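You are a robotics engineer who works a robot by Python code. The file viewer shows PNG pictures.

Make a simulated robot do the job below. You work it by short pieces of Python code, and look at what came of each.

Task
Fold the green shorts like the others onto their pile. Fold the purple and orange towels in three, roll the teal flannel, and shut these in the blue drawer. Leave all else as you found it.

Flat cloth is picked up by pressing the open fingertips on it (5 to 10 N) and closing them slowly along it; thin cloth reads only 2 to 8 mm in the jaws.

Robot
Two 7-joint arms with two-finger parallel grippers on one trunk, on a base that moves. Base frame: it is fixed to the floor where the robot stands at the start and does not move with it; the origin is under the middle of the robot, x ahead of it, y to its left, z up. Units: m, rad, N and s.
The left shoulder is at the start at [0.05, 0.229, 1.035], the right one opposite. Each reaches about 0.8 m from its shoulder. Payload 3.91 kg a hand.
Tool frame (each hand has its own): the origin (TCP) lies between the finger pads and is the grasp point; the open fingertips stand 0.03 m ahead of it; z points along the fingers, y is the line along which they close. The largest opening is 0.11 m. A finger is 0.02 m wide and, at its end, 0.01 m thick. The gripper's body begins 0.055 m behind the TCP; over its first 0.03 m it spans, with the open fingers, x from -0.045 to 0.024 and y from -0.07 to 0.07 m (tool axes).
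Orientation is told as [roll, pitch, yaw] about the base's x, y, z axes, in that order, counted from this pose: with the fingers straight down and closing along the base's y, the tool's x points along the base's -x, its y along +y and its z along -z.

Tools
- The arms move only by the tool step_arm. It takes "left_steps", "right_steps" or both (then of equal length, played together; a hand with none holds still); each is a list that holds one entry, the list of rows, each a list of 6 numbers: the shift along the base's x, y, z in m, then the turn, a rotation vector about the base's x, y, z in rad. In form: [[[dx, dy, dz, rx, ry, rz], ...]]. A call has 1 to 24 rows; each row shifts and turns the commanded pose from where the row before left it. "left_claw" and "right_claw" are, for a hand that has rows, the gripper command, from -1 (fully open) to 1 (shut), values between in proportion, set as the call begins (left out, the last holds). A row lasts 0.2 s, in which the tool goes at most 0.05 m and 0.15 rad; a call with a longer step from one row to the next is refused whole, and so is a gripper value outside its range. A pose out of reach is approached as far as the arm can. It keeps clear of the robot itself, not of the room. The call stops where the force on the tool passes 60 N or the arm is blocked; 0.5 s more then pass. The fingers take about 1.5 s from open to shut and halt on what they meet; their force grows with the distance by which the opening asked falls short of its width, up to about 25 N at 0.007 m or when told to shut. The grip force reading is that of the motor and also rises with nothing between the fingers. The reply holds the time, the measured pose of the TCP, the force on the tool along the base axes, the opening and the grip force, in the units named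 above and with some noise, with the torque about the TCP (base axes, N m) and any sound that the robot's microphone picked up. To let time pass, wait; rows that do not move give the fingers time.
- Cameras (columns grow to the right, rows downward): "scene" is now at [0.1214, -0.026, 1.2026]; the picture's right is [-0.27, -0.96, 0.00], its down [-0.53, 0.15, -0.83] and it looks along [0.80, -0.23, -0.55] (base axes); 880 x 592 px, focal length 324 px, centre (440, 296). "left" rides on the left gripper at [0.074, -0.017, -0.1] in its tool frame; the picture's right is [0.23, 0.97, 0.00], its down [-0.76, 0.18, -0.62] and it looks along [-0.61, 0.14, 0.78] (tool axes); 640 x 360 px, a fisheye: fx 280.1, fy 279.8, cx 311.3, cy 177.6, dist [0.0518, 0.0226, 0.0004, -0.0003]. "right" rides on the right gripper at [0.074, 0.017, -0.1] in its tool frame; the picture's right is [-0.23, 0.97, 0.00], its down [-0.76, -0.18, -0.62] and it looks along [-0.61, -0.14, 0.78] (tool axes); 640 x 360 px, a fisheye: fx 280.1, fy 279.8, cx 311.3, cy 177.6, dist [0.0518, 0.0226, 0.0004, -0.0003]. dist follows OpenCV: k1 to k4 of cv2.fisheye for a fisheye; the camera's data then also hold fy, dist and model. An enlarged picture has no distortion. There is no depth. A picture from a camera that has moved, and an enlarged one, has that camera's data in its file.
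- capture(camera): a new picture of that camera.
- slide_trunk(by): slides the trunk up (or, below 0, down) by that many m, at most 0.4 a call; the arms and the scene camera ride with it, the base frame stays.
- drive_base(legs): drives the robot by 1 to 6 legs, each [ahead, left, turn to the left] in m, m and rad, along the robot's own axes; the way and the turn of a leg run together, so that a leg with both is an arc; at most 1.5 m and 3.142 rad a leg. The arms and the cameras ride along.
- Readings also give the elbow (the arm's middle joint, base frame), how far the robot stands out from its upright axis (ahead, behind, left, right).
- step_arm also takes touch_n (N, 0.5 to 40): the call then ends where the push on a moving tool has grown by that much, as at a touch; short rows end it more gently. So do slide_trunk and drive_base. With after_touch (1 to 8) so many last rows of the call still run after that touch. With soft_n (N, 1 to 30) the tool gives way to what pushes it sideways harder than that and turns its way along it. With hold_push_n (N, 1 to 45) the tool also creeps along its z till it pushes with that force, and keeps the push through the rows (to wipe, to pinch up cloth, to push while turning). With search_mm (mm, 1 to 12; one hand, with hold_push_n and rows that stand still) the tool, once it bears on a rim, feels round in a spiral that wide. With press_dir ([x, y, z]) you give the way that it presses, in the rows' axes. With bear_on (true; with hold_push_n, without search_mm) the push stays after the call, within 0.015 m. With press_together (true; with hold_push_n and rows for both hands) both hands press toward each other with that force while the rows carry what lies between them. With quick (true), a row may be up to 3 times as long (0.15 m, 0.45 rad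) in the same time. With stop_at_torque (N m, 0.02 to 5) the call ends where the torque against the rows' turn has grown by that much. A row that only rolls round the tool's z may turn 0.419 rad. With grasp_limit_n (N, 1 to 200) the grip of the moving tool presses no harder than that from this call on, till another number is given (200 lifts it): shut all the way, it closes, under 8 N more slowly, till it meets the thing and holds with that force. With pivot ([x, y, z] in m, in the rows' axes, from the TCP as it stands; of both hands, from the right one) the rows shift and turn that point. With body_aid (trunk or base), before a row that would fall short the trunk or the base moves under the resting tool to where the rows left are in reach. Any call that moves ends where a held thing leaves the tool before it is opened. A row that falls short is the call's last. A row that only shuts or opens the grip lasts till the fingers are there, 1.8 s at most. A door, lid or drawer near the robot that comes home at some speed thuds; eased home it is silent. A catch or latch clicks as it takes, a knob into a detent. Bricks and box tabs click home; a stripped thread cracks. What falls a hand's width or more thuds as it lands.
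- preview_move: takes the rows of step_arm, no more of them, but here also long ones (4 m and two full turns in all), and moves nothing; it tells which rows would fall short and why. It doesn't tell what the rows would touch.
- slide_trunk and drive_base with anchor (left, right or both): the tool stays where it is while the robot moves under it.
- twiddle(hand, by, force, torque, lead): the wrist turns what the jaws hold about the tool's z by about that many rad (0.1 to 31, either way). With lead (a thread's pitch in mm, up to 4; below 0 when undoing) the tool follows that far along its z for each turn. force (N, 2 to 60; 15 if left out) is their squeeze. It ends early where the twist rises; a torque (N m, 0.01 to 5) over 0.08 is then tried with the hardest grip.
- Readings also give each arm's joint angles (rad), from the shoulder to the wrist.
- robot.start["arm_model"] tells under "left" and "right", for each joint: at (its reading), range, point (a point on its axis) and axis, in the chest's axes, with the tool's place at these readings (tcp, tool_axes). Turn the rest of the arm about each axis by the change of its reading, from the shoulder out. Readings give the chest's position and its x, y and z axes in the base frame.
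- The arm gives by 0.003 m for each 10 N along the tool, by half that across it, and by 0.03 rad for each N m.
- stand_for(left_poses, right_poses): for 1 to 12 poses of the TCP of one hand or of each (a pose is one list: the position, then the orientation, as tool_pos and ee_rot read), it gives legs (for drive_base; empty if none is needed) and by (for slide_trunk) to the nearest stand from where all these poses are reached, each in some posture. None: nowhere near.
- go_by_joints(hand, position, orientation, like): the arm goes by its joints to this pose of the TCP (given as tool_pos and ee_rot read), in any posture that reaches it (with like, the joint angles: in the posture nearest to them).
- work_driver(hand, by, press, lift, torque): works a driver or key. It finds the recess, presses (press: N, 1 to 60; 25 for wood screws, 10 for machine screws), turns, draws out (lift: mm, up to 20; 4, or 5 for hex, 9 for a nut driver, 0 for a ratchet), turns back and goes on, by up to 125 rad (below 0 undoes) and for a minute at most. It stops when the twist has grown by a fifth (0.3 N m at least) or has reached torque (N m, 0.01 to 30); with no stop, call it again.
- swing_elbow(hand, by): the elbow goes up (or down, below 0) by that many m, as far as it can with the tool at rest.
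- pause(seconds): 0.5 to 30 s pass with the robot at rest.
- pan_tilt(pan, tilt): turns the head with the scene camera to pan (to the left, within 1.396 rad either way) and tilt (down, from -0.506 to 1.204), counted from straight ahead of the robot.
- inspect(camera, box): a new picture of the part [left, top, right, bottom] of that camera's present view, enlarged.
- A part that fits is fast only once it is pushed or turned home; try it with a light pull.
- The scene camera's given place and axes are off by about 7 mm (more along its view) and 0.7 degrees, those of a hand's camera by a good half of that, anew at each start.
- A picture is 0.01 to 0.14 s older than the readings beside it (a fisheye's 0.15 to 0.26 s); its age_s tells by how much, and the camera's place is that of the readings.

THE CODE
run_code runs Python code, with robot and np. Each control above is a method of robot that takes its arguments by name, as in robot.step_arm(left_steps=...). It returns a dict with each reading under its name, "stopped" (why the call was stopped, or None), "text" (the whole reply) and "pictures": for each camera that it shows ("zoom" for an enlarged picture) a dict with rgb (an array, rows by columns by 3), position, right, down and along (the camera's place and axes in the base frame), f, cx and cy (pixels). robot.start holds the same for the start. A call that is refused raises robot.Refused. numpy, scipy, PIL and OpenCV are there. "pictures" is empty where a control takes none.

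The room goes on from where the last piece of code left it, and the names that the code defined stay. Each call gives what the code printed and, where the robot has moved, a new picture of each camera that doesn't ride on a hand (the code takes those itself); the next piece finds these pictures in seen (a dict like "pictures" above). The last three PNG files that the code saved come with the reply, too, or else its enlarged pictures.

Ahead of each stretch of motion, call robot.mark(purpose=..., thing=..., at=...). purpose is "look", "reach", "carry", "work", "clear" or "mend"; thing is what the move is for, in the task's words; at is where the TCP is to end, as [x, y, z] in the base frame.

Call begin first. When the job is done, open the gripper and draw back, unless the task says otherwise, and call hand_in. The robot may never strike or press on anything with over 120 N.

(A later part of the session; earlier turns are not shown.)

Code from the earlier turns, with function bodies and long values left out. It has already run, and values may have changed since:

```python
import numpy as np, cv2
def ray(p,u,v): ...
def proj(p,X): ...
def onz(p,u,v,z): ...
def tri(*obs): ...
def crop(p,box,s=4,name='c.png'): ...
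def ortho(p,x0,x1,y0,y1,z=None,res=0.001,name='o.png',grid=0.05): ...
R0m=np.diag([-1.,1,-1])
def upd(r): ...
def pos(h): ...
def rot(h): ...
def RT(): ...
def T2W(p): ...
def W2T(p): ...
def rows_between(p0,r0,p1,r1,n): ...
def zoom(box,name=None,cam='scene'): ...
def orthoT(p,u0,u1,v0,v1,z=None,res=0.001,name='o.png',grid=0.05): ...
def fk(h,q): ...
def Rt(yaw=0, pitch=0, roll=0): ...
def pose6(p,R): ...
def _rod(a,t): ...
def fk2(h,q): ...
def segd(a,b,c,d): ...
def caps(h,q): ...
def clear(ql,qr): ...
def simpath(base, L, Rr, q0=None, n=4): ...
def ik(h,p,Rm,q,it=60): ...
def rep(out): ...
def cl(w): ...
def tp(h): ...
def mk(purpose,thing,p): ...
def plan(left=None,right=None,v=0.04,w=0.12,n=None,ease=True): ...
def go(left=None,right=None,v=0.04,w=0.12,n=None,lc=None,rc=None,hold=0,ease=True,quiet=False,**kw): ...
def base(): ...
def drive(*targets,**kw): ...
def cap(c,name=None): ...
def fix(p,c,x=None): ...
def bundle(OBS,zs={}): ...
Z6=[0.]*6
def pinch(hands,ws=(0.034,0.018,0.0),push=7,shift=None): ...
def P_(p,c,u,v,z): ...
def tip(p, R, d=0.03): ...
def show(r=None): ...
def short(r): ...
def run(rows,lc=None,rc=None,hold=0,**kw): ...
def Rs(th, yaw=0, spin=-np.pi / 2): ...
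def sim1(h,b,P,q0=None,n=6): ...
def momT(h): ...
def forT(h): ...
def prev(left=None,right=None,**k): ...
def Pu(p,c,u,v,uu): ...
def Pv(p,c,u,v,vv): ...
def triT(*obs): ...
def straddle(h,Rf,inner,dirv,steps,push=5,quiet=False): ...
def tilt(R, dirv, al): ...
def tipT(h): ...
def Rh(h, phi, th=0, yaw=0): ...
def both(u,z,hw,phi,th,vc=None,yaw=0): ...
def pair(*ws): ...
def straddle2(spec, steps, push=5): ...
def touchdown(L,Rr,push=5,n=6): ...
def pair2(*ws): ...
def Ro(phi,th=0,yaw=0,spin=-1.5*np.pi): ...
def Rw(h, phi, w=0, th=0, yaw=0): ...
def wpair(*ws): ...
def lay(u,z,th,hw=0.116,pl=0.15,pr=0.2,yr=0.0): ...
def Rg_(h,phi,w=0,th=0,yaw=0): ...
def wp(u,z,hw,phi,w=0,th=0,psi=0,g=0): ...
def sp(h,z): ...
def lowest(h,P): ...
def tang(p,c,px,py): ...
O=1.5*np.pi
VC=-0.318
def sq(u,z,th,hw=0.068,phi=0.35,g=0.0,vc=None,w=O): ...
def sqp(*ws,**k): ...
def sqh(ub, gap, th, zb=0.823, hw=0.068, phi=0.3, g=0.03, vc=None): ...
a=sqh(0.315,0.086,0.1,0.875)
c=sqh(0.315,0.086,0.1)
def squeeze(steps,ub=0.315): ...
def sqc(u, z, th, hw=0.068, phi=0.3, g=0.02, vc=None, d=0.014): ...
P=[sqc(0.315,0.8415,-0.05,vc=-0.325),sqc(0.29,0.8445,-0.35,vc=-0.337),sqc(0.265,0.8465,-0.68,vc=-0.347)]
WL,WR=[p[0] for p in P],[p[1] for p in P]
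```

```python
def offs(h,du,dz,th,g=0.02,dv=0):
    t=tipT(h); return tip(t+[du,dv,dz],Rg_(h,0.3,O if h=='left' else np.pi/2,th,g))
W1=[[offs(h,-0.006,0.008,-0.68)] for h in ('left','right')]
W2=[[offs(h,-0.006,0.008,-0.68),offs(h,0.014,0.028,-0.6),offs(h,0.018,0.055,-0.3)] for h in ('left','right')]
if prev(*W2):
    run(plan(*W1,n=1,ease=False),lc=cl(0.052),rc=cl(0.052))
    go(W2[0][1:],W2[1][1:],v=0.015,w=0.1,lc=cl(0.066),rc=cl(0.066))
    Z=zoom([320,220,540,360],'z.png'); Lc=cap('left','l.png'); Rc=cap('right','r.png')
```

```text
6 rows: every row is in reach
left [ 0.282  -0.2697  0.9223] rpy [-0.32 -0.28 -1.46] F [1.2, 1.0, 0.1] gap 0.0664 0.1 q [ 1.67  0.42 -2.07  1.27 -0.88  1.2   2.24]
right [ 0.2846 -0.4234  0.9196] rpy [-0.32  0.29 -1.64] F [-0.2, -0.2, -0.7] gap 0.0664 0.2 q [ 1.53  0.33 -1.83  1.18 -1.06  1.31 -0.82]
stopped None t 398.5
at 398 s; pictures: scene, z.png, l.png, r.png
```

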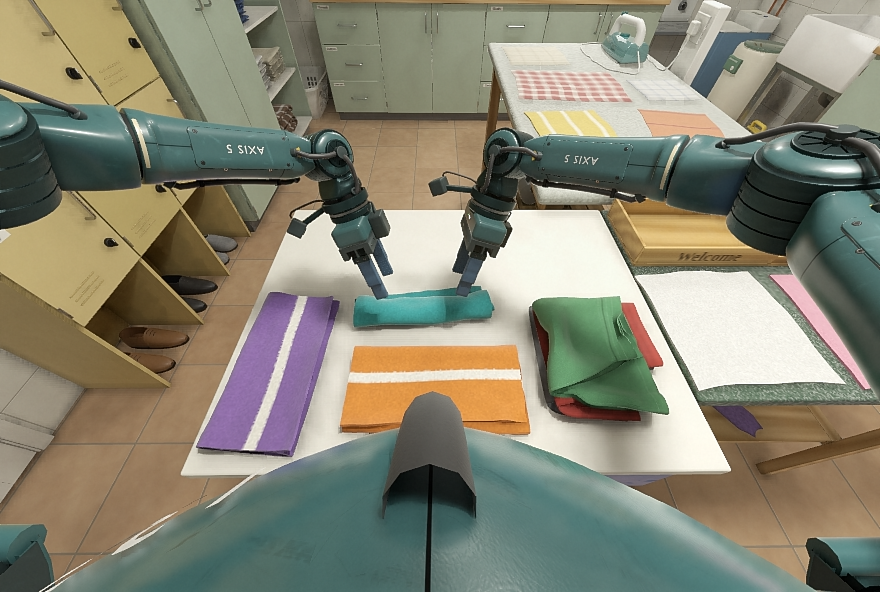

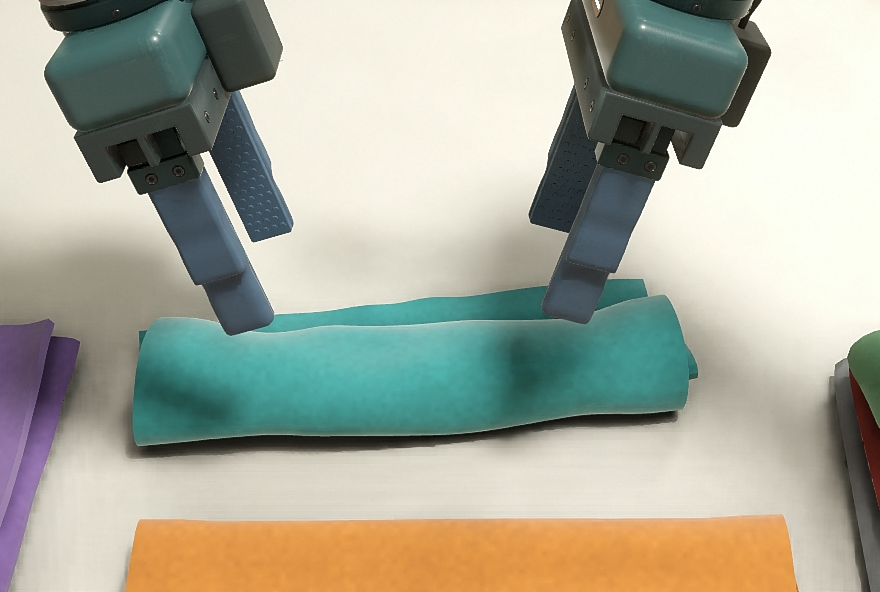

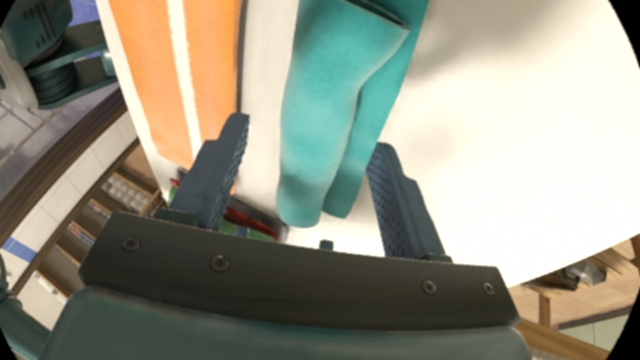

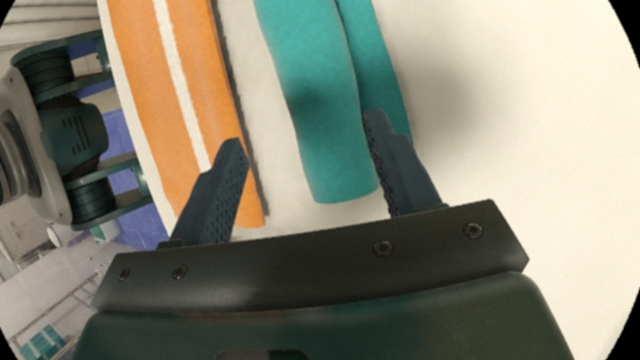

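```python
a=orthoT(fix(Rc,'right'),0.19,0.36,-0.52,-0.18,z=0.83,res=0.0004,name='o1.png',grid=0.02)
b_=orthoT(fix(Lc,'left'),0.19,0.36,-0.52,-0.18,z=0.832,res=0.0004,name='o2.png',grid=0.02)
for nm,p,c,pts in (('scene far',Z,'scene',[(170,318),(280,333),(420,323),(540,319),(660,296)]),('scene near',Z,'scene',[(140,445),(280,436),(420,435),(560,417),(680,409)]),('scene tail',Z,'scene',[(140,331),(280,314),(420,299),(640,280)])):
    for q in pts: print(nm,q,*tang(p,c,*q))
```

```text
scene far (170, 318) [ 0.3092 -0.2234  0.82  ] [ 0.2932 -0.2292  0.84  ]
scene far (280, 333) [ 0.2995 -0.2791  0.82  ] [ 0.2838 -0.2827  0.84  ]
scene far (420, 323) [ 0.3054 -0.3483  0.82  ] [ 0.2896 -0.3492  0.84  ]
scene far (540, 319) [ 0.3077 -0.4083  0.82  ] [ 0.2917 -0.4068  0.84  ]
scene far (660, 296) [ 0.3223 -0.4699  0.82  ] [ 0.3058 -0.466   0.84  ]
scene near (140, 445) [ 0.2339 -0.22    0.82  ] [ 0.2209 -0.2259  0.84  ]
scene near (280, 436) [ 0.2385 -0.2844  0.82  ] [ 0.2253 -0.2878  0.84  ]
scene near (420, 435) [ 0.2387 -0.3496  0.82  ] [ 0.2255 -0.3504  0.84  ]
scene near (560, 417) [ 0.2485 -0.4155  0.82  ] [ 0.2349 -0.4137  0.84  ]
scene near (680, 409) [ 0.2527 -0.4727  0.82  ] [ 0.2389 -0.4687  0.84  ]
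scene tail (140, 331) [ 0.3011 -0.2097  0.82  ] [ 0.2854 -0.2161  0.84  ]
scene tail (280, 314) [ 0.3115 -0.2781  0.82  ] [ 0.2954 -0.2817  0.84  ]
scene tail (420, 299) [ 0.321 -0.348  0.82 ] [ 0.3045 -0.3489  0.84  ]
scene tail (640, 280) [ 0.333  -0.4606  0.82  ] [ 0.3161 -0.4571  0.84  ]
at 398 s; pictures: o1.png, o2.png
```

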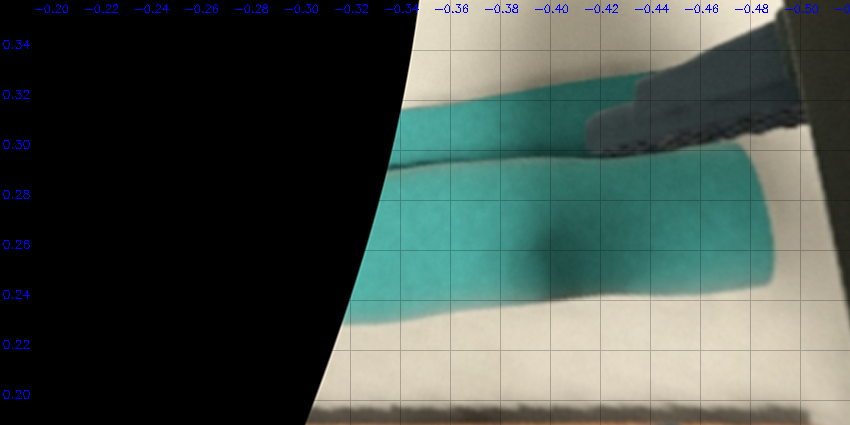

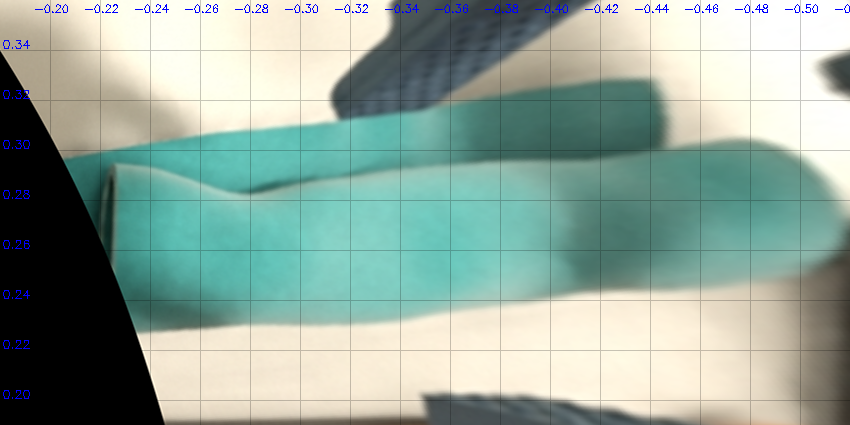

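```python
WL=[tip([0.25,-0.22,0.96],Rg_('left',0.25,O-0.25,-0.1)),tip([0.20,-0.16,1.0],Rg_('left',0.15,O-0.7,0.1))]
WR=[tip([0.25,-0.47,0.96],Rg_('right',0.25,np.pi/2,-0.05)),tip([0.20,-0.55,1.0],Rg_('right',0.15,np.pi/2,0.3))]
mk('clear','teal flannel',WR[-1][0])
if prev(WL,WR):
    go(WL,WR,quiet=True)
    mk('reach','blue drawer',[-0.06,-0.49,0.73])
    drive((-0.47,-0.34,0.0)); show()
    S=cap('scene','s.png'); Z=zoom([400,330,700,480],'z.png')
```

```text
10 rows: every row is in reach
base [-0.4688 -0.34    0.005   1.1881] None 403.1
left [-0.0575 -0.125   1.0302] rpy [ 0.18 -0.05 -2.28] F [1.2, 0.5, 0.3] gap 0.0664 0.0 q [ 2.13  0.98 -2.13  2.07 -1.35  1.17  1.85]
right [-0.063  -0.5239  1.0284] rpy [ 0.31  0.14 -1.53] F [-0.1, -0.4, -0.5] gap 0.0664 0.1 q [ 1.98  1.   -1.96  2.24 -1.66  1.16 -0.34]
stopped None t 403.1
at 403 s; pictures: scene, s.png, z.png
```

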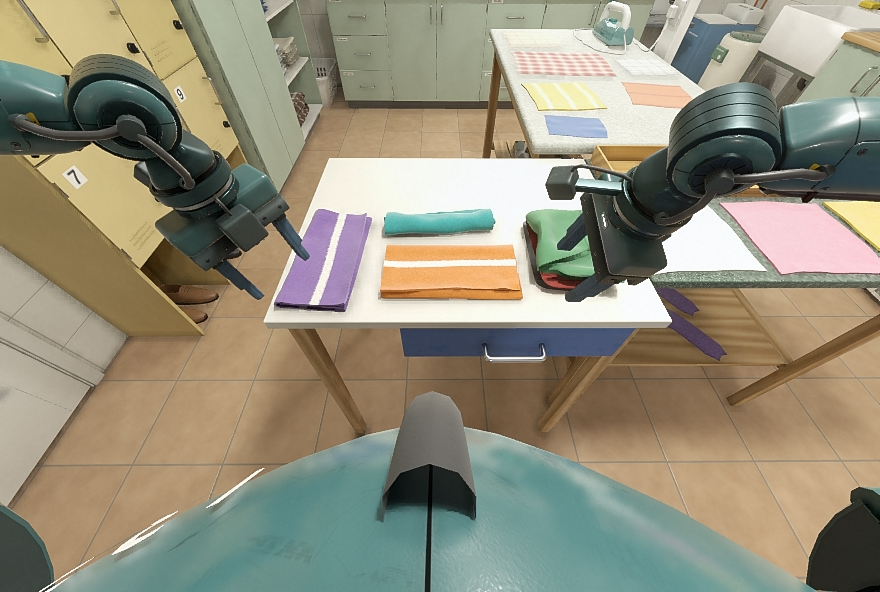

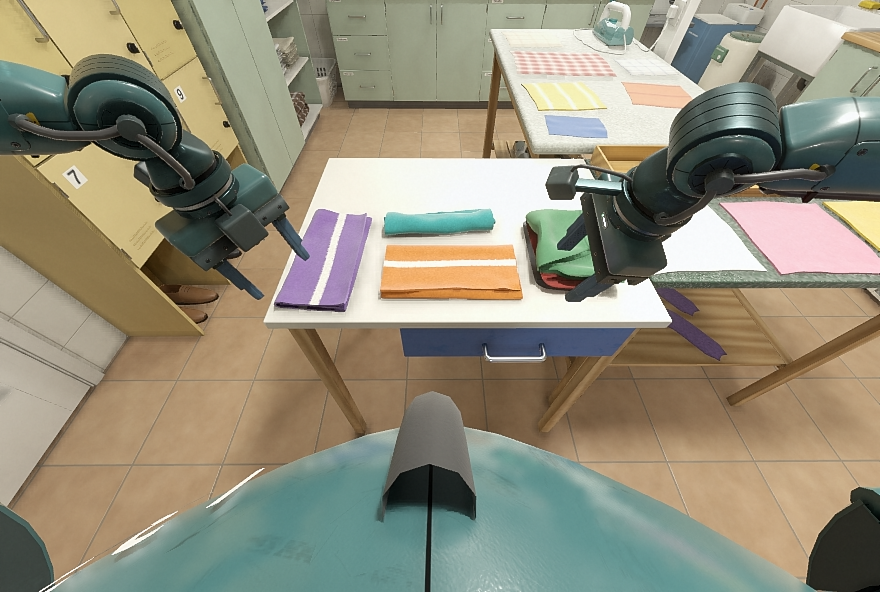

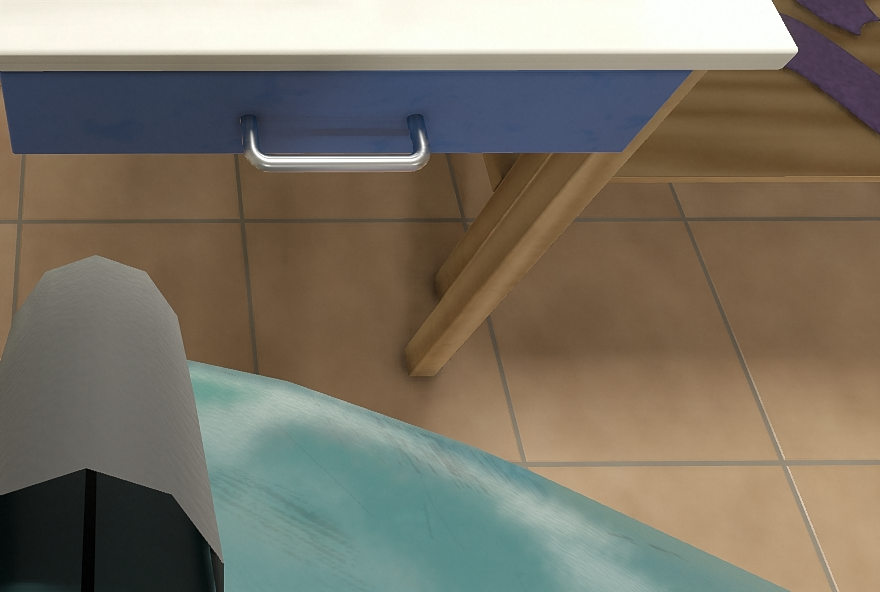

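```python
Zh=zoom([470,330,560,380],'z.png'); Rc=cap('right','r.png'); Lc=cap('left','l.png')
for uu in (-0.008,0.0,0.01):
    print(uu,'front bottom',Pu(Z,'scene',13,153,uu),Pu(Z,'scene',622,152,uu),'posts',Pu(Z,'scene',248,121,uu),Pu(Z,'scene',415,121,uu),'top',Pu(Z,'scene',2,72,uu),Pu(Z,'scene',692,71,uu))
print('table corner',P_(Z,'scene',797,49,0.816),P_(Z,'scene',10,54,0.816))
```

```text
-0.008 front bottom [-0.008  -0.2696  0.6829] [-0.008  -0.7318  0.68  ] posts [-0.008  -0.4416  0.7292] [-0.008  -0.5619  0.7281] top [-0.008  -0.2713  0.7948] [-0.008  -0.7311  0.7928]
0.0 front bottom [ 0.     -0.268   0.6679] [ 0.     -0.7409  0.665 ] posts [ 0.     -0.4439  0.7152] [ 0.     -0.567   0.7142] top [ 0.     -0.2696  0.7824] [ 0.     -0.7402  0.7804]
0.01 front bottom [ 0.01   -0.2659  0.6492] [ 0.01   -0.7523  0.6461] posts [ 0.01   -0.4468  0.6978] [ 0.01   -0.5735  0.6968] top [ 0.01   -0.2676  0.7669] [ 0.01   -0.7515  0.7648]
table corner [-0.0063 -0.7893  0.816 ] [-0.008  -0.2783  0.816 ]
at 403 s; pictures: z.png, r.png, l.png
```

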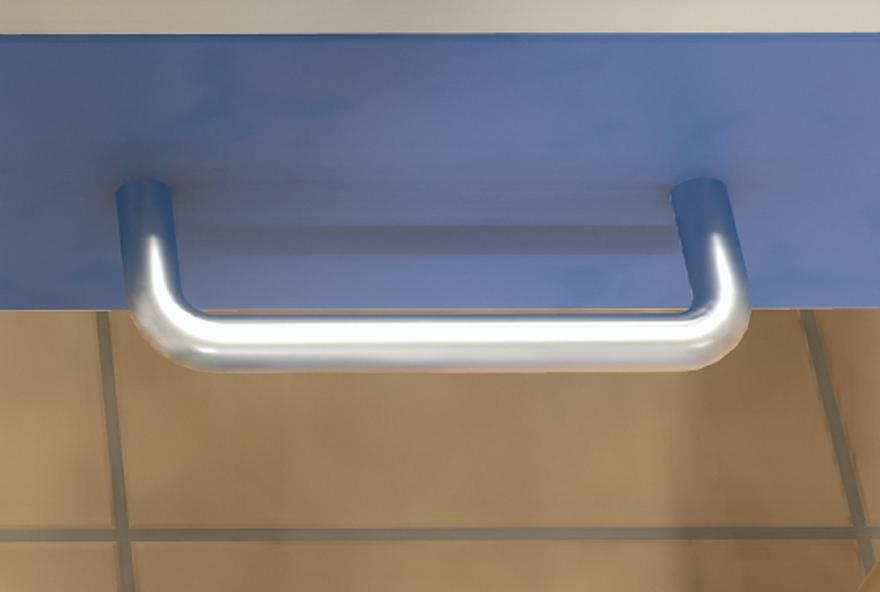

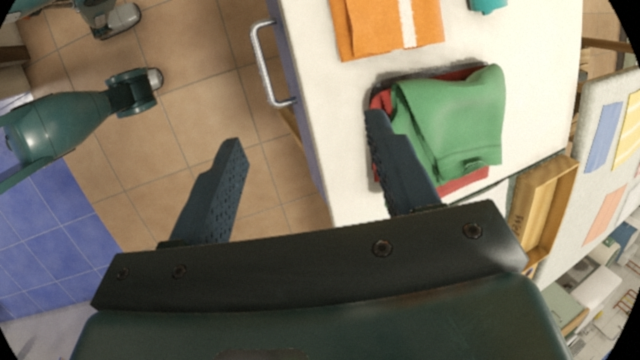

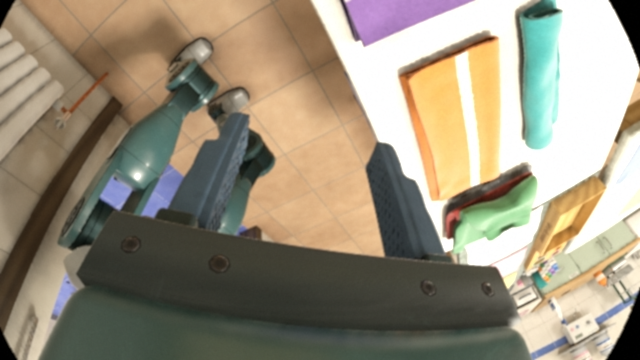

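```python
Zr=zoom([220,0,340,120],'zr.png',cam='right')
print('post L',triT((Rc,'right',273,22),(Zh,'scene',143,196)))
print('post R',triT((Rc,'right',295,100),(Zh,'scene',698,194)))
print('bar mid',triT((Rc,'right',262,66),(Zh,'scene',445,343)))
print('bar L',triT((Rc,'right',254,33),(Zh,'scene',205,343)),'bar R',triT((Rc,'right',271,98),(Zh,'scene',690,341)))
```

```text
post L (array([-0.0117, -0.4415,  0.7368]), array([0.0011, 0.0011]))
post R (array([-0.0092, -0.56  ,  0.7334]), array([0.0001, 0.0001]))
bar mid (array([-0.0431, -0.4994,  0.7324]), array([0.0014, 0.0014]))
bar L (array([-0.041 , -0.4509,  0.7286]), array([0.0008, 0.0008])) bar R (array([-0.0435, -0.5488,  0.7338]), array([0.0024, 0.0024]))
at 403 s; pictures: zr.png
```

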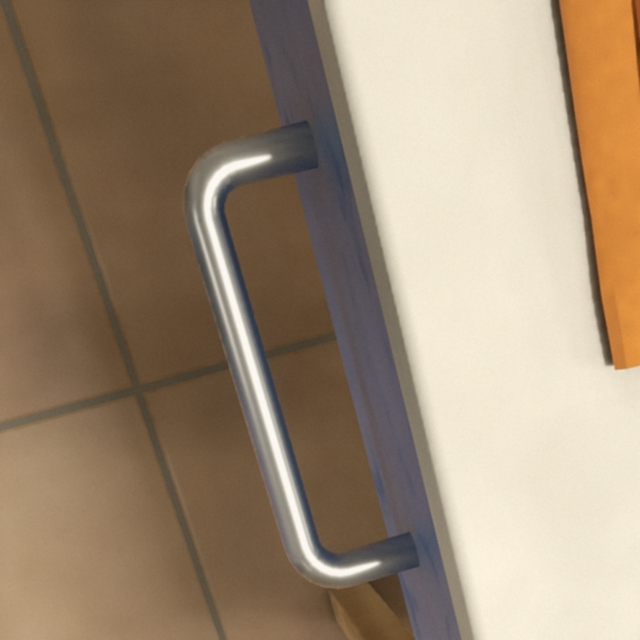

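```python
BAR=np.array([-0.043,-0.505,0.732])
def hb(T,th,yaw=0,spin=-np.pi/2,back=0.0,v=None,d=0.016):
    R=Rs(th,yaw,spin); z=(RT().inv()*R).apply([0,0,-1.]); p=BAR+[-T,0,0]
    if v is not None: p[1]=v
    return tip(p+z*(d-back),R)
via=tip([-0.12,-0.53,0.86],Rs(0.65,0.1))
for nm,W in (('in 1.0>0.4',[hb(0.12,0.8,0.0),hb(0.25,0.4,0.0)]),('in 0.9 const',[hb(0.12,0.9),hb(0.25,0.9)]),('in 0.9>0.3 v-0.53',[hb(0.12,0.6,v=-0.53),hb(0.25,0.3,v=-0.53)])):
    v=-0.53 if '0.53' in nm else None
    P=[via,hb(0,0.9,back=0.05,v=v),hb(0,0.9,v=v)]+W
    print(nm); sim1('right',base(),P); prev(None,P)
```

```text
in 1.0>0.4
  err 0.017 clr 0.31 [ 1.52  0.96 -2.24  2.48 -2.83  1.27  0.23] elb [ 0.24 -0.47 -0.02] wr [ 0.23 -0.2  -0.15]
  err 0.062 clr 0.27 [ 1.45  0.24 -2.54  2.03 -2.83  1.46  0.91] elb [ 0.35 -0.29 -0.05] wr [ 0.25 -0.11 -0.27]
  err 0.063 clr 0.28 [ 1.41  0.23 -2.54  1.83 -2.83  1.29  0.86] elb [ 0.35 -0.29 -0.06] wr [ 0.29 -0.11 -0.3 ]
  err 0.067 clr 0.30 [ 1.29  0.2  -2.54  2.1  -2.83  1.59  0.96] elb [ 0.34 -0.28 -0.1 ] wr [ 0.18 -0.1  -0.29]
  err 0.057 clr 0.32 [ 1.22  0.27 -2.54  2.34 -2.83  1.48  1.09] elb [ 0.33 -0.3  -0.12] wr [ 0.12 -0.12 -0.24]
18 rows: right hand would fall short: row 3, 4, 5, 8, 9, 12, 13, 16, 17, 18 (row 3: joint 4 at its end (1 is at the shoulder); short by 0.003 m and 0.0 rad; no clear posture reaches the last pose from here; it does with the base 0.0 m ahead and 0.1 to the left; with body_aid the robot looks for a place from which the rows are in reach)
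in 0.9 const
  err 0.017 clr 0.31 [ 1.52  0.96 -2.24  2.48 -2.83  1.27  0.23] elb [ 0.24 -0.47 -0.02] wr [ 0.23 -0.2  -0.15]
  err 0.062 clr 0.27 [ 1.45  0.24 -2.54  2.03 -2.83  1.46  0.91] elb [ 0.35 -0.29 -0.05] wr [ 0.25 -0.11 -0.27]
  err 0.063 clr 0.28 [ 1.41  0.23 -2.54  1.83 -2.83  1.29  0.86] elb [ 0.35 -0.29 -0.06] wr [ 0.29 -0.11 -0.3 ]
  err 0.080 clr 0.30 [ 1.26  0.14 -2.54  2.07 -2.83  1.7   1.01] elb [ 0.34 -0.26 -0.11] wr [ 0.17 -0.09 -0.29]
  err 0.101 clr 0.31 [ 1.01  0.05 -2.54  2.15 -2.83  1.98  1.11] elb [ 0.3  -0.23 -0.18] wr [ 0.07 -0.08 -0.29]
18 rows: right hand would fall short: row 4, 5, 8, 9, 11, 12, 13, 14, 15, 16, 17 (row 4: joint 4 at its end (1 is at the shoulder); short by 0.035 m and 0.087 rad; no clear posture reaches the last pose from here; it does with the base 0.0 m ahead and 0.1 to the left; with body_aid the robot looks for a place from which the rows are in reach)
in 0.9>0.3 v-0.53
  err 0.017 clr 0.31 [ 1.52  0.96 -2.24  2.48 -2.83  1.27  0.23] elb [ 0.24 -0.47 -0.02] wr [ 0.23 -0.2  -0.15]
  err 0.074 clr 0.28 [ 1.47  0.31 -2.54  2.05 -2.83  1.43  0.87] elb [ 0.35 -0.31 -0.05] wr [ 0.26 -0.13 -0.26]
  err 0.074 clr 0.29 [ 1.43  0.3  -2.54  1.85 -2.83  1.26  0.82] elb [ 0.34 -0.31 -0.06] wr [ 0.3  -0.13 -0.3 ]
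  err 0.049 clr 0.32 [ 1.38  0.43 -2.54  2.15 -2.83  1.3   0.78] elb [ 0.33 -0.35 -0.07] wr [ 0.22 -0.15 -0.27]
  err 0.056 clr 0.34 [ 1.28  0.45 -2.54  2.36 -2.83  1.32  0.93] elb [ 0.32 -0.35 -0.1 ] wr [ 0.15 -0.15 -0.24]
17 rows: right hand would fall short: row 3, 4, 7, 8, 9, 13, 14, 15, 16, 17 (row 3: joint 4 at its end (1 is at the shoulder); short by 0.007 m and 0.017 rad; no clear posture reaches the last pose from here; it does with the base 0.0 m ahead and 0.1 to the left; with body_aid the robot looks for a place from which the rows are in reach)
at 403 s; pictures: scene
```

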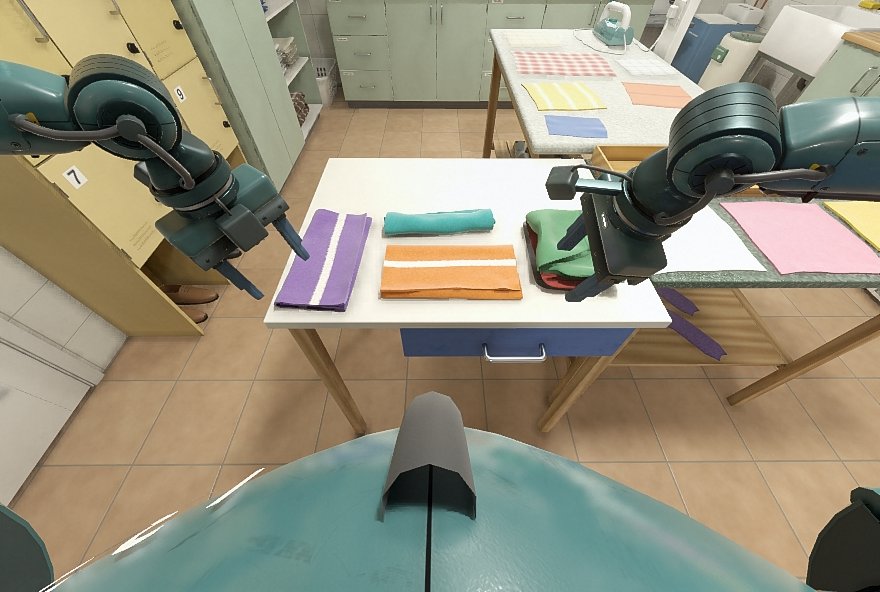

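```python
BAR=np.array([-0.043,-0.505,0.732])
def hb(T,th,phi,back=0.0,d=0.018):
    R=Rh('right',phi,th); z=(RT().inv()*R).apply([0,0,-1.]); p=BAR+[-T,0,0]
    return tip(p+z*(d-back),R)
for th,phi,th2 in ((0.55,0.6,0.3),(0.55,0.75,0.4),(0.6,0.9,0.6)):
    P=[tip([-0.085,-0.55,0.87],Rh('right',phi*0.7,0.4)),hb(0,th,phi,back=0.06),hb(0,th,phi),hb(0.12,(th+th2)/2,phi),hb(0.26,th2,phi)]
    print(th,phi,th2); sim1('right',base(),P); prev(None,P)
```

```text
0.55 0.6 0.3
  err 0.000 clr 0.34 [ 1.64  1.31 -2.17  2.26 -2.1   0.6  -0.51] elb [ 0.15 -0.52 -0.  ] wr [ 0.3  -0.3  -0.13]
  err 0.000 clr 0.34 [ 1.05  1.13 -1.92  1.9  -2.69  0.14 -0.22] elb [ 0.18 -0.5  -0.08] wr [ 0.31 -0.31 -0.27]
  err 0.000 clr 0.34 [ 0.92  0.95 -1.81  1.72 -2.71  0.15 -0.21] elb [ 0.2  -0.47 -0.12] wr [ 0.34 -0.28 -0.31]
  err 0.000 clr 0.34 [ 0.57  1.13 -1.6   2.01 -2.83  0.3  -0.21] elb [ 0.13 -0.5  -0.13] wr [ 0.24 -0.28 -0.3 ]
  err 0.000 clr 0.34 [-0.41  1.16 -0.85  2.22 -2.83  0.39 -0.53] elb [ 0.01 -0.51 -0.13] wr [ 0.12 -0.28 -0.3 ]
17 rows: right hand would fall short: row 15, 16, 17 (row 15: the arm would meet the robot's body; short by 0.006 m and 0.0 rad; no clear posture reaches the last pose from here; it does with the base 0.071 m ahead and 0.071 to the left; with body_aid the robot looks for a place from which the rows are in reach)
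0.55 0.75 0.4
  err 0.000 clr 0.34 [ 1.62  1.35 -2.18  2.21 -1.88  0.48 -0.76] elb [ 0.14 -0.53 -0.01] wr [ 0.31 -0.32 -0.14]
  err 0.000 clr 0.34 [ 1.46  0.96 -2.54  1.77 -1.92 -0.32 -0.79] elb [ 0.24 -0.48 -0.04] wr [ 0.32 -0.35 -0.29]
  err 0.000 clr 0.34 [ 1.29  0.8  -2.39  1.62 -1.8  -0.31 -0.88] elb [ 0.26 -0.44 -0.08] wr [ 0.35 -0.3  -0.33]
  err 0.000 clr 0.34 [ 1.14  1.01 -2.36  1.92 -1.34 -0.29 -1.54] elb [ 0.2  -0.48 -0.09] wr [ 0.24 -0.3  -0.32]
  err 0.000 clr 0.34 [ 0.91  1.12 -2.44  2.12 -1.24 -0.48 -1.88] elb [ 0.16 -0.5  -0.1 ] wr [ 0.11 -0.3  -0.32]
18 rows: right hand would fall short: row 16, 17, 18 (row 16: the arm would meet the robot's body; short by 0.01 m and 0.0 rad; no clear posture reaches the last pose from here; it does with the base 0.071 m ahead and 0.071 to the left; with body_aid the robot looks for a place from which the rows are in reach)
0.6 0.9 0.6
  err 0.000 clr 0.34 [ 1.59  1.37 -2.18  2.15 -1.55  0.39 -1.12] elb [ 0.13 -0.53 -0.01] wr [ 0.31 -0.34 -0.15]
  err 0.000 clr 0.34 [ 0.56  1.11 -1.36  1.61 -0.41  0.43 -2.71] elb [ 0.14 -0.5  -0.13] wr [ 0.33 -0.37 -0.32]
  err 0.000 clr 0.34 [ 0.6   0.93 -1.4   1.5  -0.44  0.37 -2.68] elb [ 0.17 -0.47 -0.16] wr [ 0.35 -0.32 -0.35]
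  err 0.000 clr 0.34 [ 0.18  1.1  -1.19  1.81 -0.37  0.23 -2.95] elb [ 0.09 -0.5  -0.15] wr [ 0.23 -0.32 -0.35]
  err 0.000 clr 0.34 [-0.72  1.   -0.51  1.98 -0.75  0.28 -2.97] elb [-0.05 -0.48 -0.14] wr [ 0.09 -0.32 -0.35]
18 rows: right hand would fall short: row 16, 17, 18 (row 16: the arm would meet the robot's body; short by 0.011 m and 0.0 rad; the last pose is in reach with the trunk moved by -0.15 m; with body_aid the robot looks for a place from which the rows are in reach)
at 403 s; pictures: scene
```

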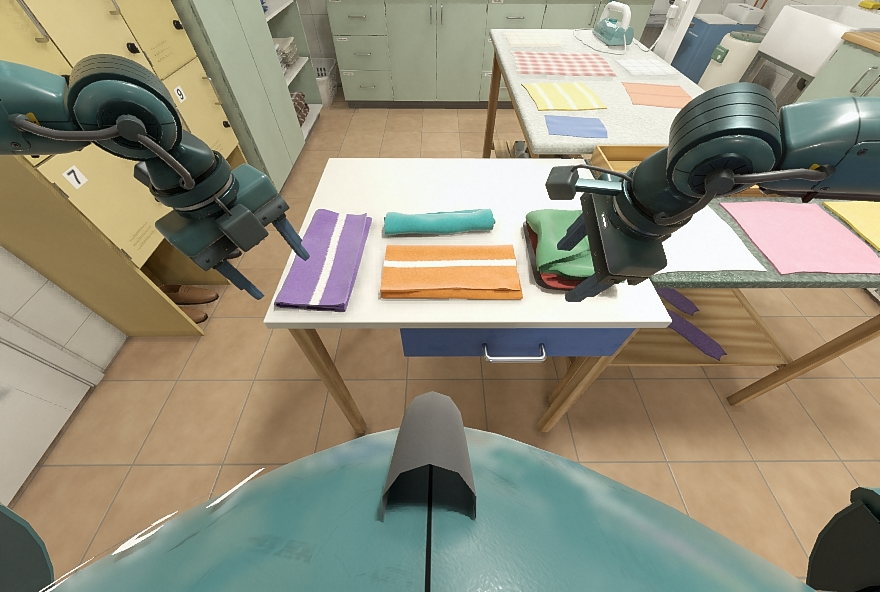

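```python
def bodypts(h,P):
    p,R=P; M=(RT().inv()*R).as_matrix()@R0m
    pts=np.array([[x,y,z] for x in (-0.045,0.024) for y in (-0.07,0.07) for z in (-0.055,-0.085)])
    return p+pts@M.T
def sh(P,du,dv): return [(p-np.array([du,dv,0]),R) for p,R in P]
for th,phi in ((0.85,0.5),(0.9,0.75),(1.1,0.4)):
    print('th,phi',th,phi,'body max u',bodypts('right',hb(0,th,phi))[:,0].max().round(3))
    P=[tip([-0.09,-0.56,0.87],Rh('right',phi*0.8,0.55)),hb(0,th,phi,back=0.06),hb(0,th,phi),hb(0.12,th,phi),hb(0.26,th,phi)]
    for du,dv in ((0,0.12),(-0.1,0.0),(-0.08,0.08),(-0.14,0.04)):
        rows=plan(None,sh(P,du,dv)); 
        import io,contextlib
        f=io.StringIO()
        with contextlib.redirect_stdout(f): ok=prev(None,sh(P,du,dv))
        print('  ',du,dv,f.getvalue()[:150].strip())
```

```text
th,phi 0.85 0.5 body max u -0.025
   0 0.12 20 rows: every row is in reach
   -0.1 0.0 18 rows: every row is in reach
   -0.08 0.08 19 rows: every row is in reach
   -0.14 0.04 19 rows: every row is in reach
th,phi 0.9 0.75 body max u -0.014
   0 0.12 20 rows: every row is in reach
   -0.1 0.0 19 rows: every row is in reach
   -0.08 0.08 19 rows: every row is in reach
   -0.14 0.04 19 rows: every row is in reach
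th,phi 1.1 0.4 body max u -0.051
   0 0.12 21 rows: right hand would fall short: row 9, 10, 11, 12, 13 (row 9: joint 3, 5 at its end (1 is at the shoulder); short by 0.021 m and 0.07 rad; anoth
   -0.1 0.0 20 rows: right hand would fall short: row 19, 20 (row 19: the arm would meet the robot's body; short by 0.011 m and 0.0 rad; the last pose is in reach
   -0.08 0.08 21 rows: every row is in reach
   -0.14 0.04 21 rows: every row is in reach
at 403 s; pictures: scene
```

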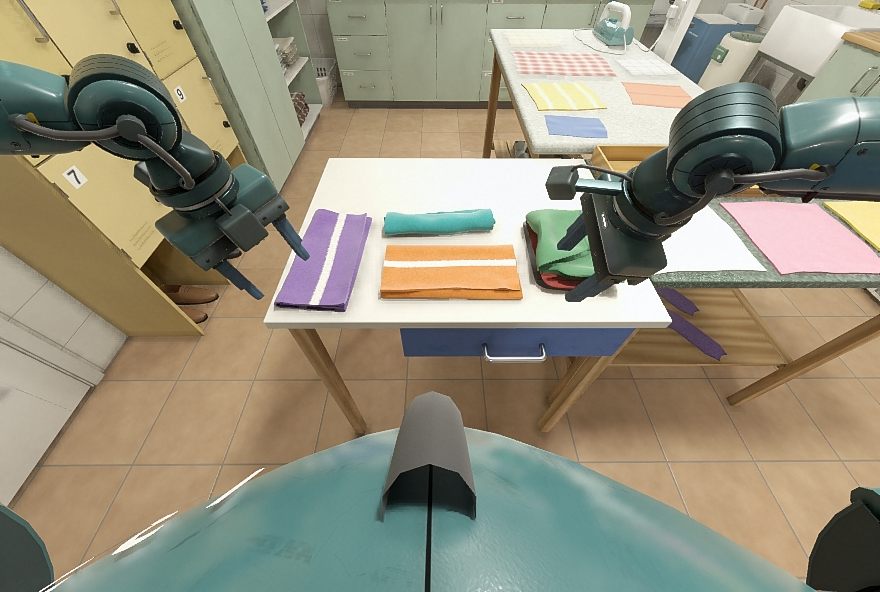

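```python
th,phi=0.85,0.5
mk('reach','blue drawer',hb(0,th,phi)[0])
drive((-0.565,-0.34,0.0))
P=[tip([-0.115,-0.55,0.87],Rh('right',0.4,0.6)),hb(0,th,phi,back=0.05)]
if prev(None,P+[hb(0,th,phi),hb(0.12,th,phi),hb(0.26,th,phi)]):
    go(None,P,rc=cl(0.03))
    Rc=cap('right','r.png'); Zh=zoom([455,270,575,350],'z.png'); Lc=cap('left','l.png')
```

```text
base [-0.567  -0.3392 -0.002   1.1879] None 404.5
18 rows: right hand would fall short: row 18 (row 18: the arm would meet the robot's body; short by 0.005 m and 0.0 rad; the last pose is in reach with the trunk moved by -0.05 m; with body_aid the robot looks for a place from which the rows are in reach)
at 405 s; pictures: scene
```

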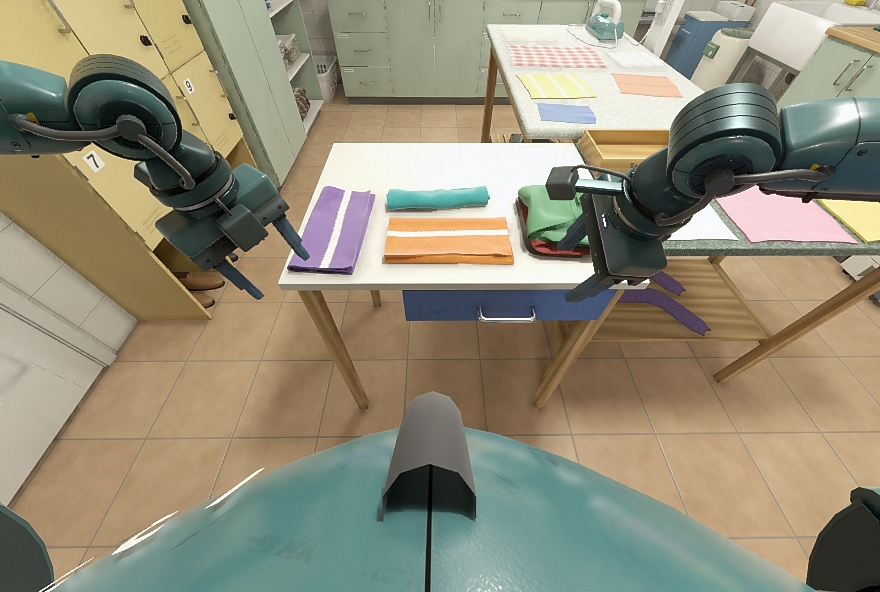

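```python
BAR=np.array([-0.043,-0.515,0.732]); th,phi=0.85,0.55
P=[tip([-0.125,-0.555,0.86],Rh('right',0.42,0.6)),hb(0,th,phi,back=0.05)]
prev(None,P+[hb(0,th,phi),hb(0.12,th,phi),hb(0.25,th,phi)])
if prev(None,P+[hb(0,th,phi)]):
    go(None,P,rc=cl(0.03))
    Rc=cap('right','r.png'); Zh=zoom([455,270,575,350],'z.png'); Lc=cap('left','l.png')
```

```text
18 rows: every row is in reach
11 rows: every row is in reach
left [-0.1531 -0.1269  1.0298] rpy [ 0.18 -0.05 -2.28] F [1.1, 0.6, 0.3] gap 0.0664 0.1 q [ 2.13  0.98 -2.13  2.07 -1.35  1.17  1.85]
right [-0.0833 -0.548   0.7663] rpy [ 0.92  0.36 -1.14] F [0.0, -0.7, -0.4] gap 0.0304 0.1 q [ 0.64  0.96 -1.36  1.62 -2.84  0.1  -0.42]
stopped None t 407.0
at 407 s; pictures: scene, r.png, z.png, l.png
```

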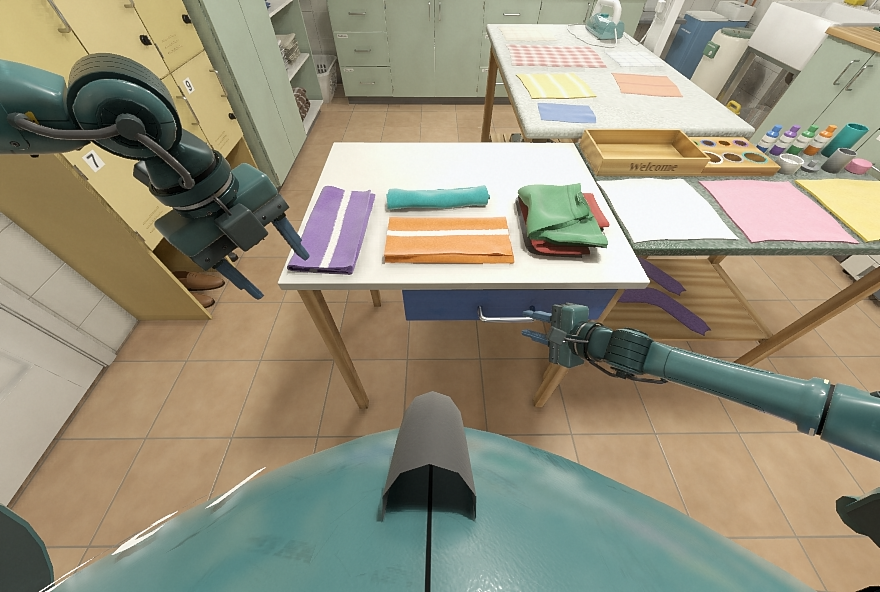

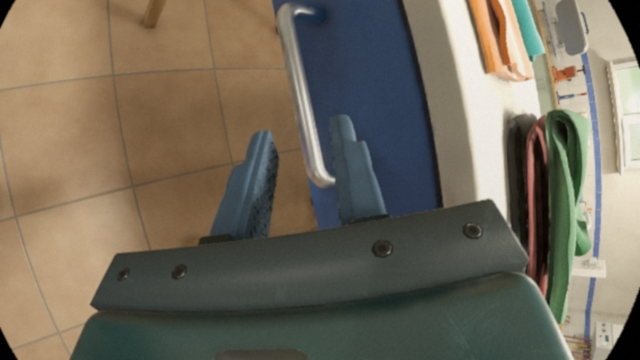

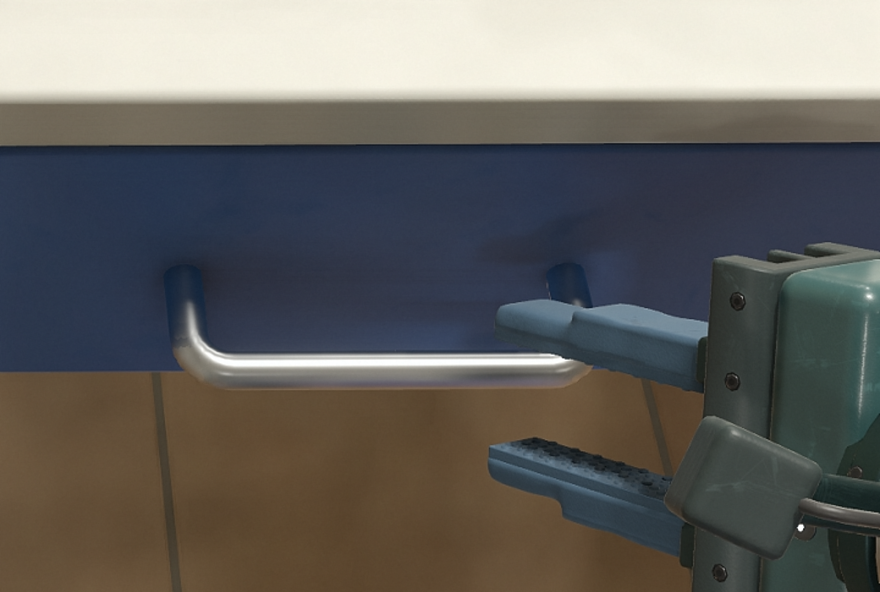

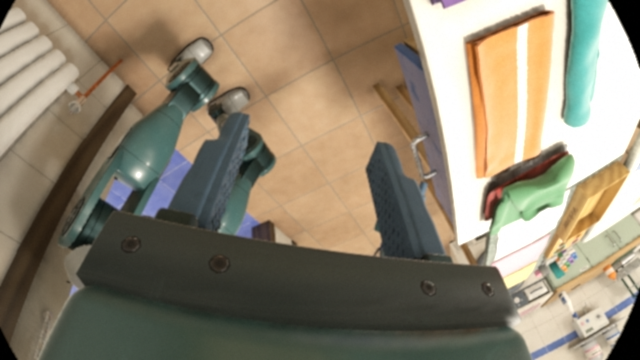

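```python
A,e=triT((Rc,'right',299,85),(Zh,'scene',385,371)); print(A,e)
print(triT((Rc,'right',312,160),(Zh,'scene',520,370)), triT((Rc,'right',318,13),(Zh,'scene',183,275)))
print(P_(Lc,'left',425,178,0.732),P_(Lc,'left',414,145,0.732))
```

```text
[-0.0467 -0.4991  0.7361] [0.0005 0.0005]
(array([-0.0319, -0.5472,  0.7162]), array([0.0017, 0.0017])) (array([-0.0111, -0.4413,  0.7345]), array([0.001, 0.001]))
[-0.0324 -0.5547  0.732 ] [-0.0365 -0.4435  0.732 ]
at 407 s; pictures: none, as the robot has not moved
```

```python
B=np.array([P_(Rc,'right',*px,0.734) for px in ((290,45),(299,85),(308,135))]); print(B, P_(Zh,'scene',385,371,0.734))
BAR=np.array([B[:,0].mean(),-0.515,0.734]); print(BAR)
if abs(BAR[0]+0.044)<0.005:
    r=go(None,[hb(0,th,phi,d=0.017)],v=0.015,touch_n=6)
    Rc=cap('right','r.png')
    if not short(r):
        run({'right':[Z6]*3},rc=1.0); show(); print(forT('right'),momT('right'))
```

```text
[[-0.0451 -0.471   0.734 ]
 [-0.0441 -0.4985  0.734 ]
 [-0.0448 -0.5311  0.734 ]] [-0.0459 -0.4994  0.734 ]
[-0.0447 -0.515   0.734 ]
left [-0.1531 -0.127   1.0297] rpy [ 0.18 -0.05 -2.28] F [1.2, 0.3, 0.3] gap 0.0664 0.0 q [ 2.13  0.98 -2.13  2.07 -1.35  1.17  1.85]
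right [-0.0523 -0.5209  0.7417] rpy [ 0.93  0.35 -1.14] F [0.0, -0.6, -0.5] gap 0.0304 0.1 q [ 0.65  0.8  -1.36  1.44 -2.7   0.09 -0.6 ]
stopped None t 409.3
left [-0.1531 -0.127   1.0298] rpy [ 0.18 -0.05 -2.28] F [1.0, 0.6, 0.1] gap 0.0664 0.1 q [ 2.13  0.98 -2.13  2.07 -1.35  1.17  1.85]
right [-0.0543 -0.5208  0.7396] rpy [ 0.92  0.34 -1.13] F [-2.6, 0.1, -0.5] gap 0.0119 24.8 q [ 0.66  0.8  -1.37  1.44 -2.7   0.09 -0.6 ]
stopped None t 410.2
[-2.5893 -0.256  -0.5   ] [-0.1045  0.026   0.27  ]
at 410 s; pictures: scene, r.png
```

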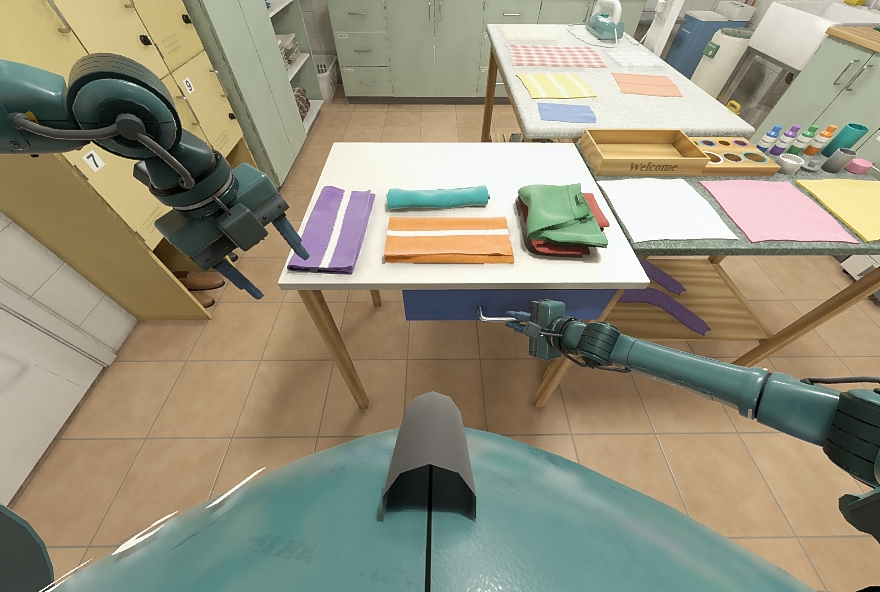

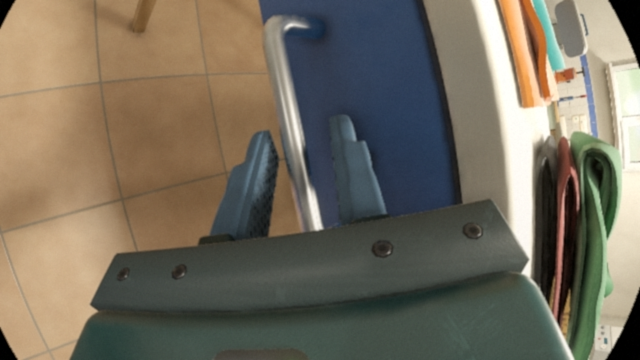

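```python
p0,R0d=tp('right'),rot('right')
mk('work','blue drawer',p0+[-0.245,0,0])
r=go(None,[(p0+[-0.025,0,0],R0d)],n=3,ease=False,touch_n=22,quiet=True); print(tp('right'),forT('right'),r['stopped'])
if not short(r):
    r=go(None,[(p0+[-0.17,0,0],R0d)],v=0.02,quiet=True); print(tp('right'),forT('right'),r['stopped'],r['right_finger_gap'])
    Z=zoom([370,250,690,450],'z.png')
```

```text
[-0.0764 -0.5209  0.7405] [ 2.5312 -0.0548 -0.6   ] None
[-0.2242 -0.5202  0.7438] [2.019  2.1963 4.6   ] None 0.0119
at 414 s; pictures: scene, z.png
```

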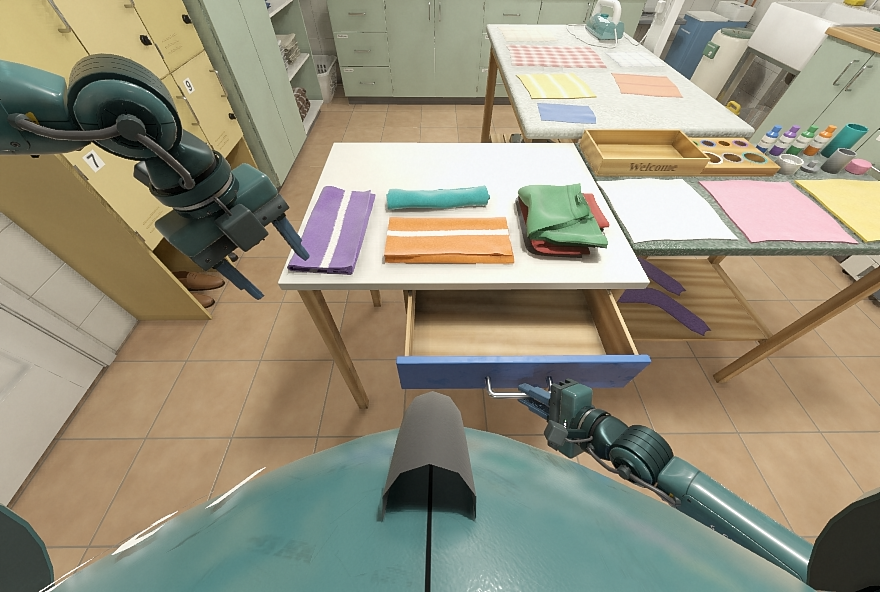

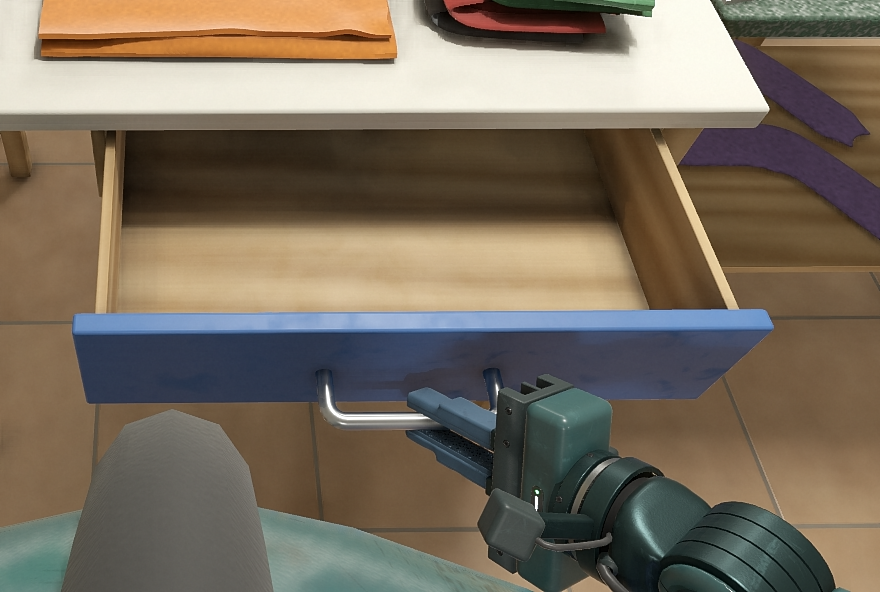

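```python
p1=tp('right')
r=go(None,[(p1+[-0.055,0,-0.002],R0d)],n=5,ease=False,touch_n=10,quiet=True); print(tp('right'),forT('right'),r['stopped'])
TD=p0[0]-tp('right')[0]; print('open',TD)
p2,R2=tp('right'),rot('right'); zf=(RT().inv()*R2).apply([0,0,-1.])
W=[(p2-0.04*zf,R2)]
print(prev(None,W+[tip([-0.27,-0.60,0.87],Rg_('right',0.35,1.0,0.4))]))
Z=zoom([370,250,690,450],'z.png'); Rc=cap('right','r.png'); Lc=cap('left','l.png')
```

```text
[-0.2784 -0.52    0.7442] [ 2.0463  1.9982 10.7   ] None
open 0.22410919036769666
8 rows: every row is in reach
True
at 417 s; pictures: scene, z.png, r.png, l.png
```

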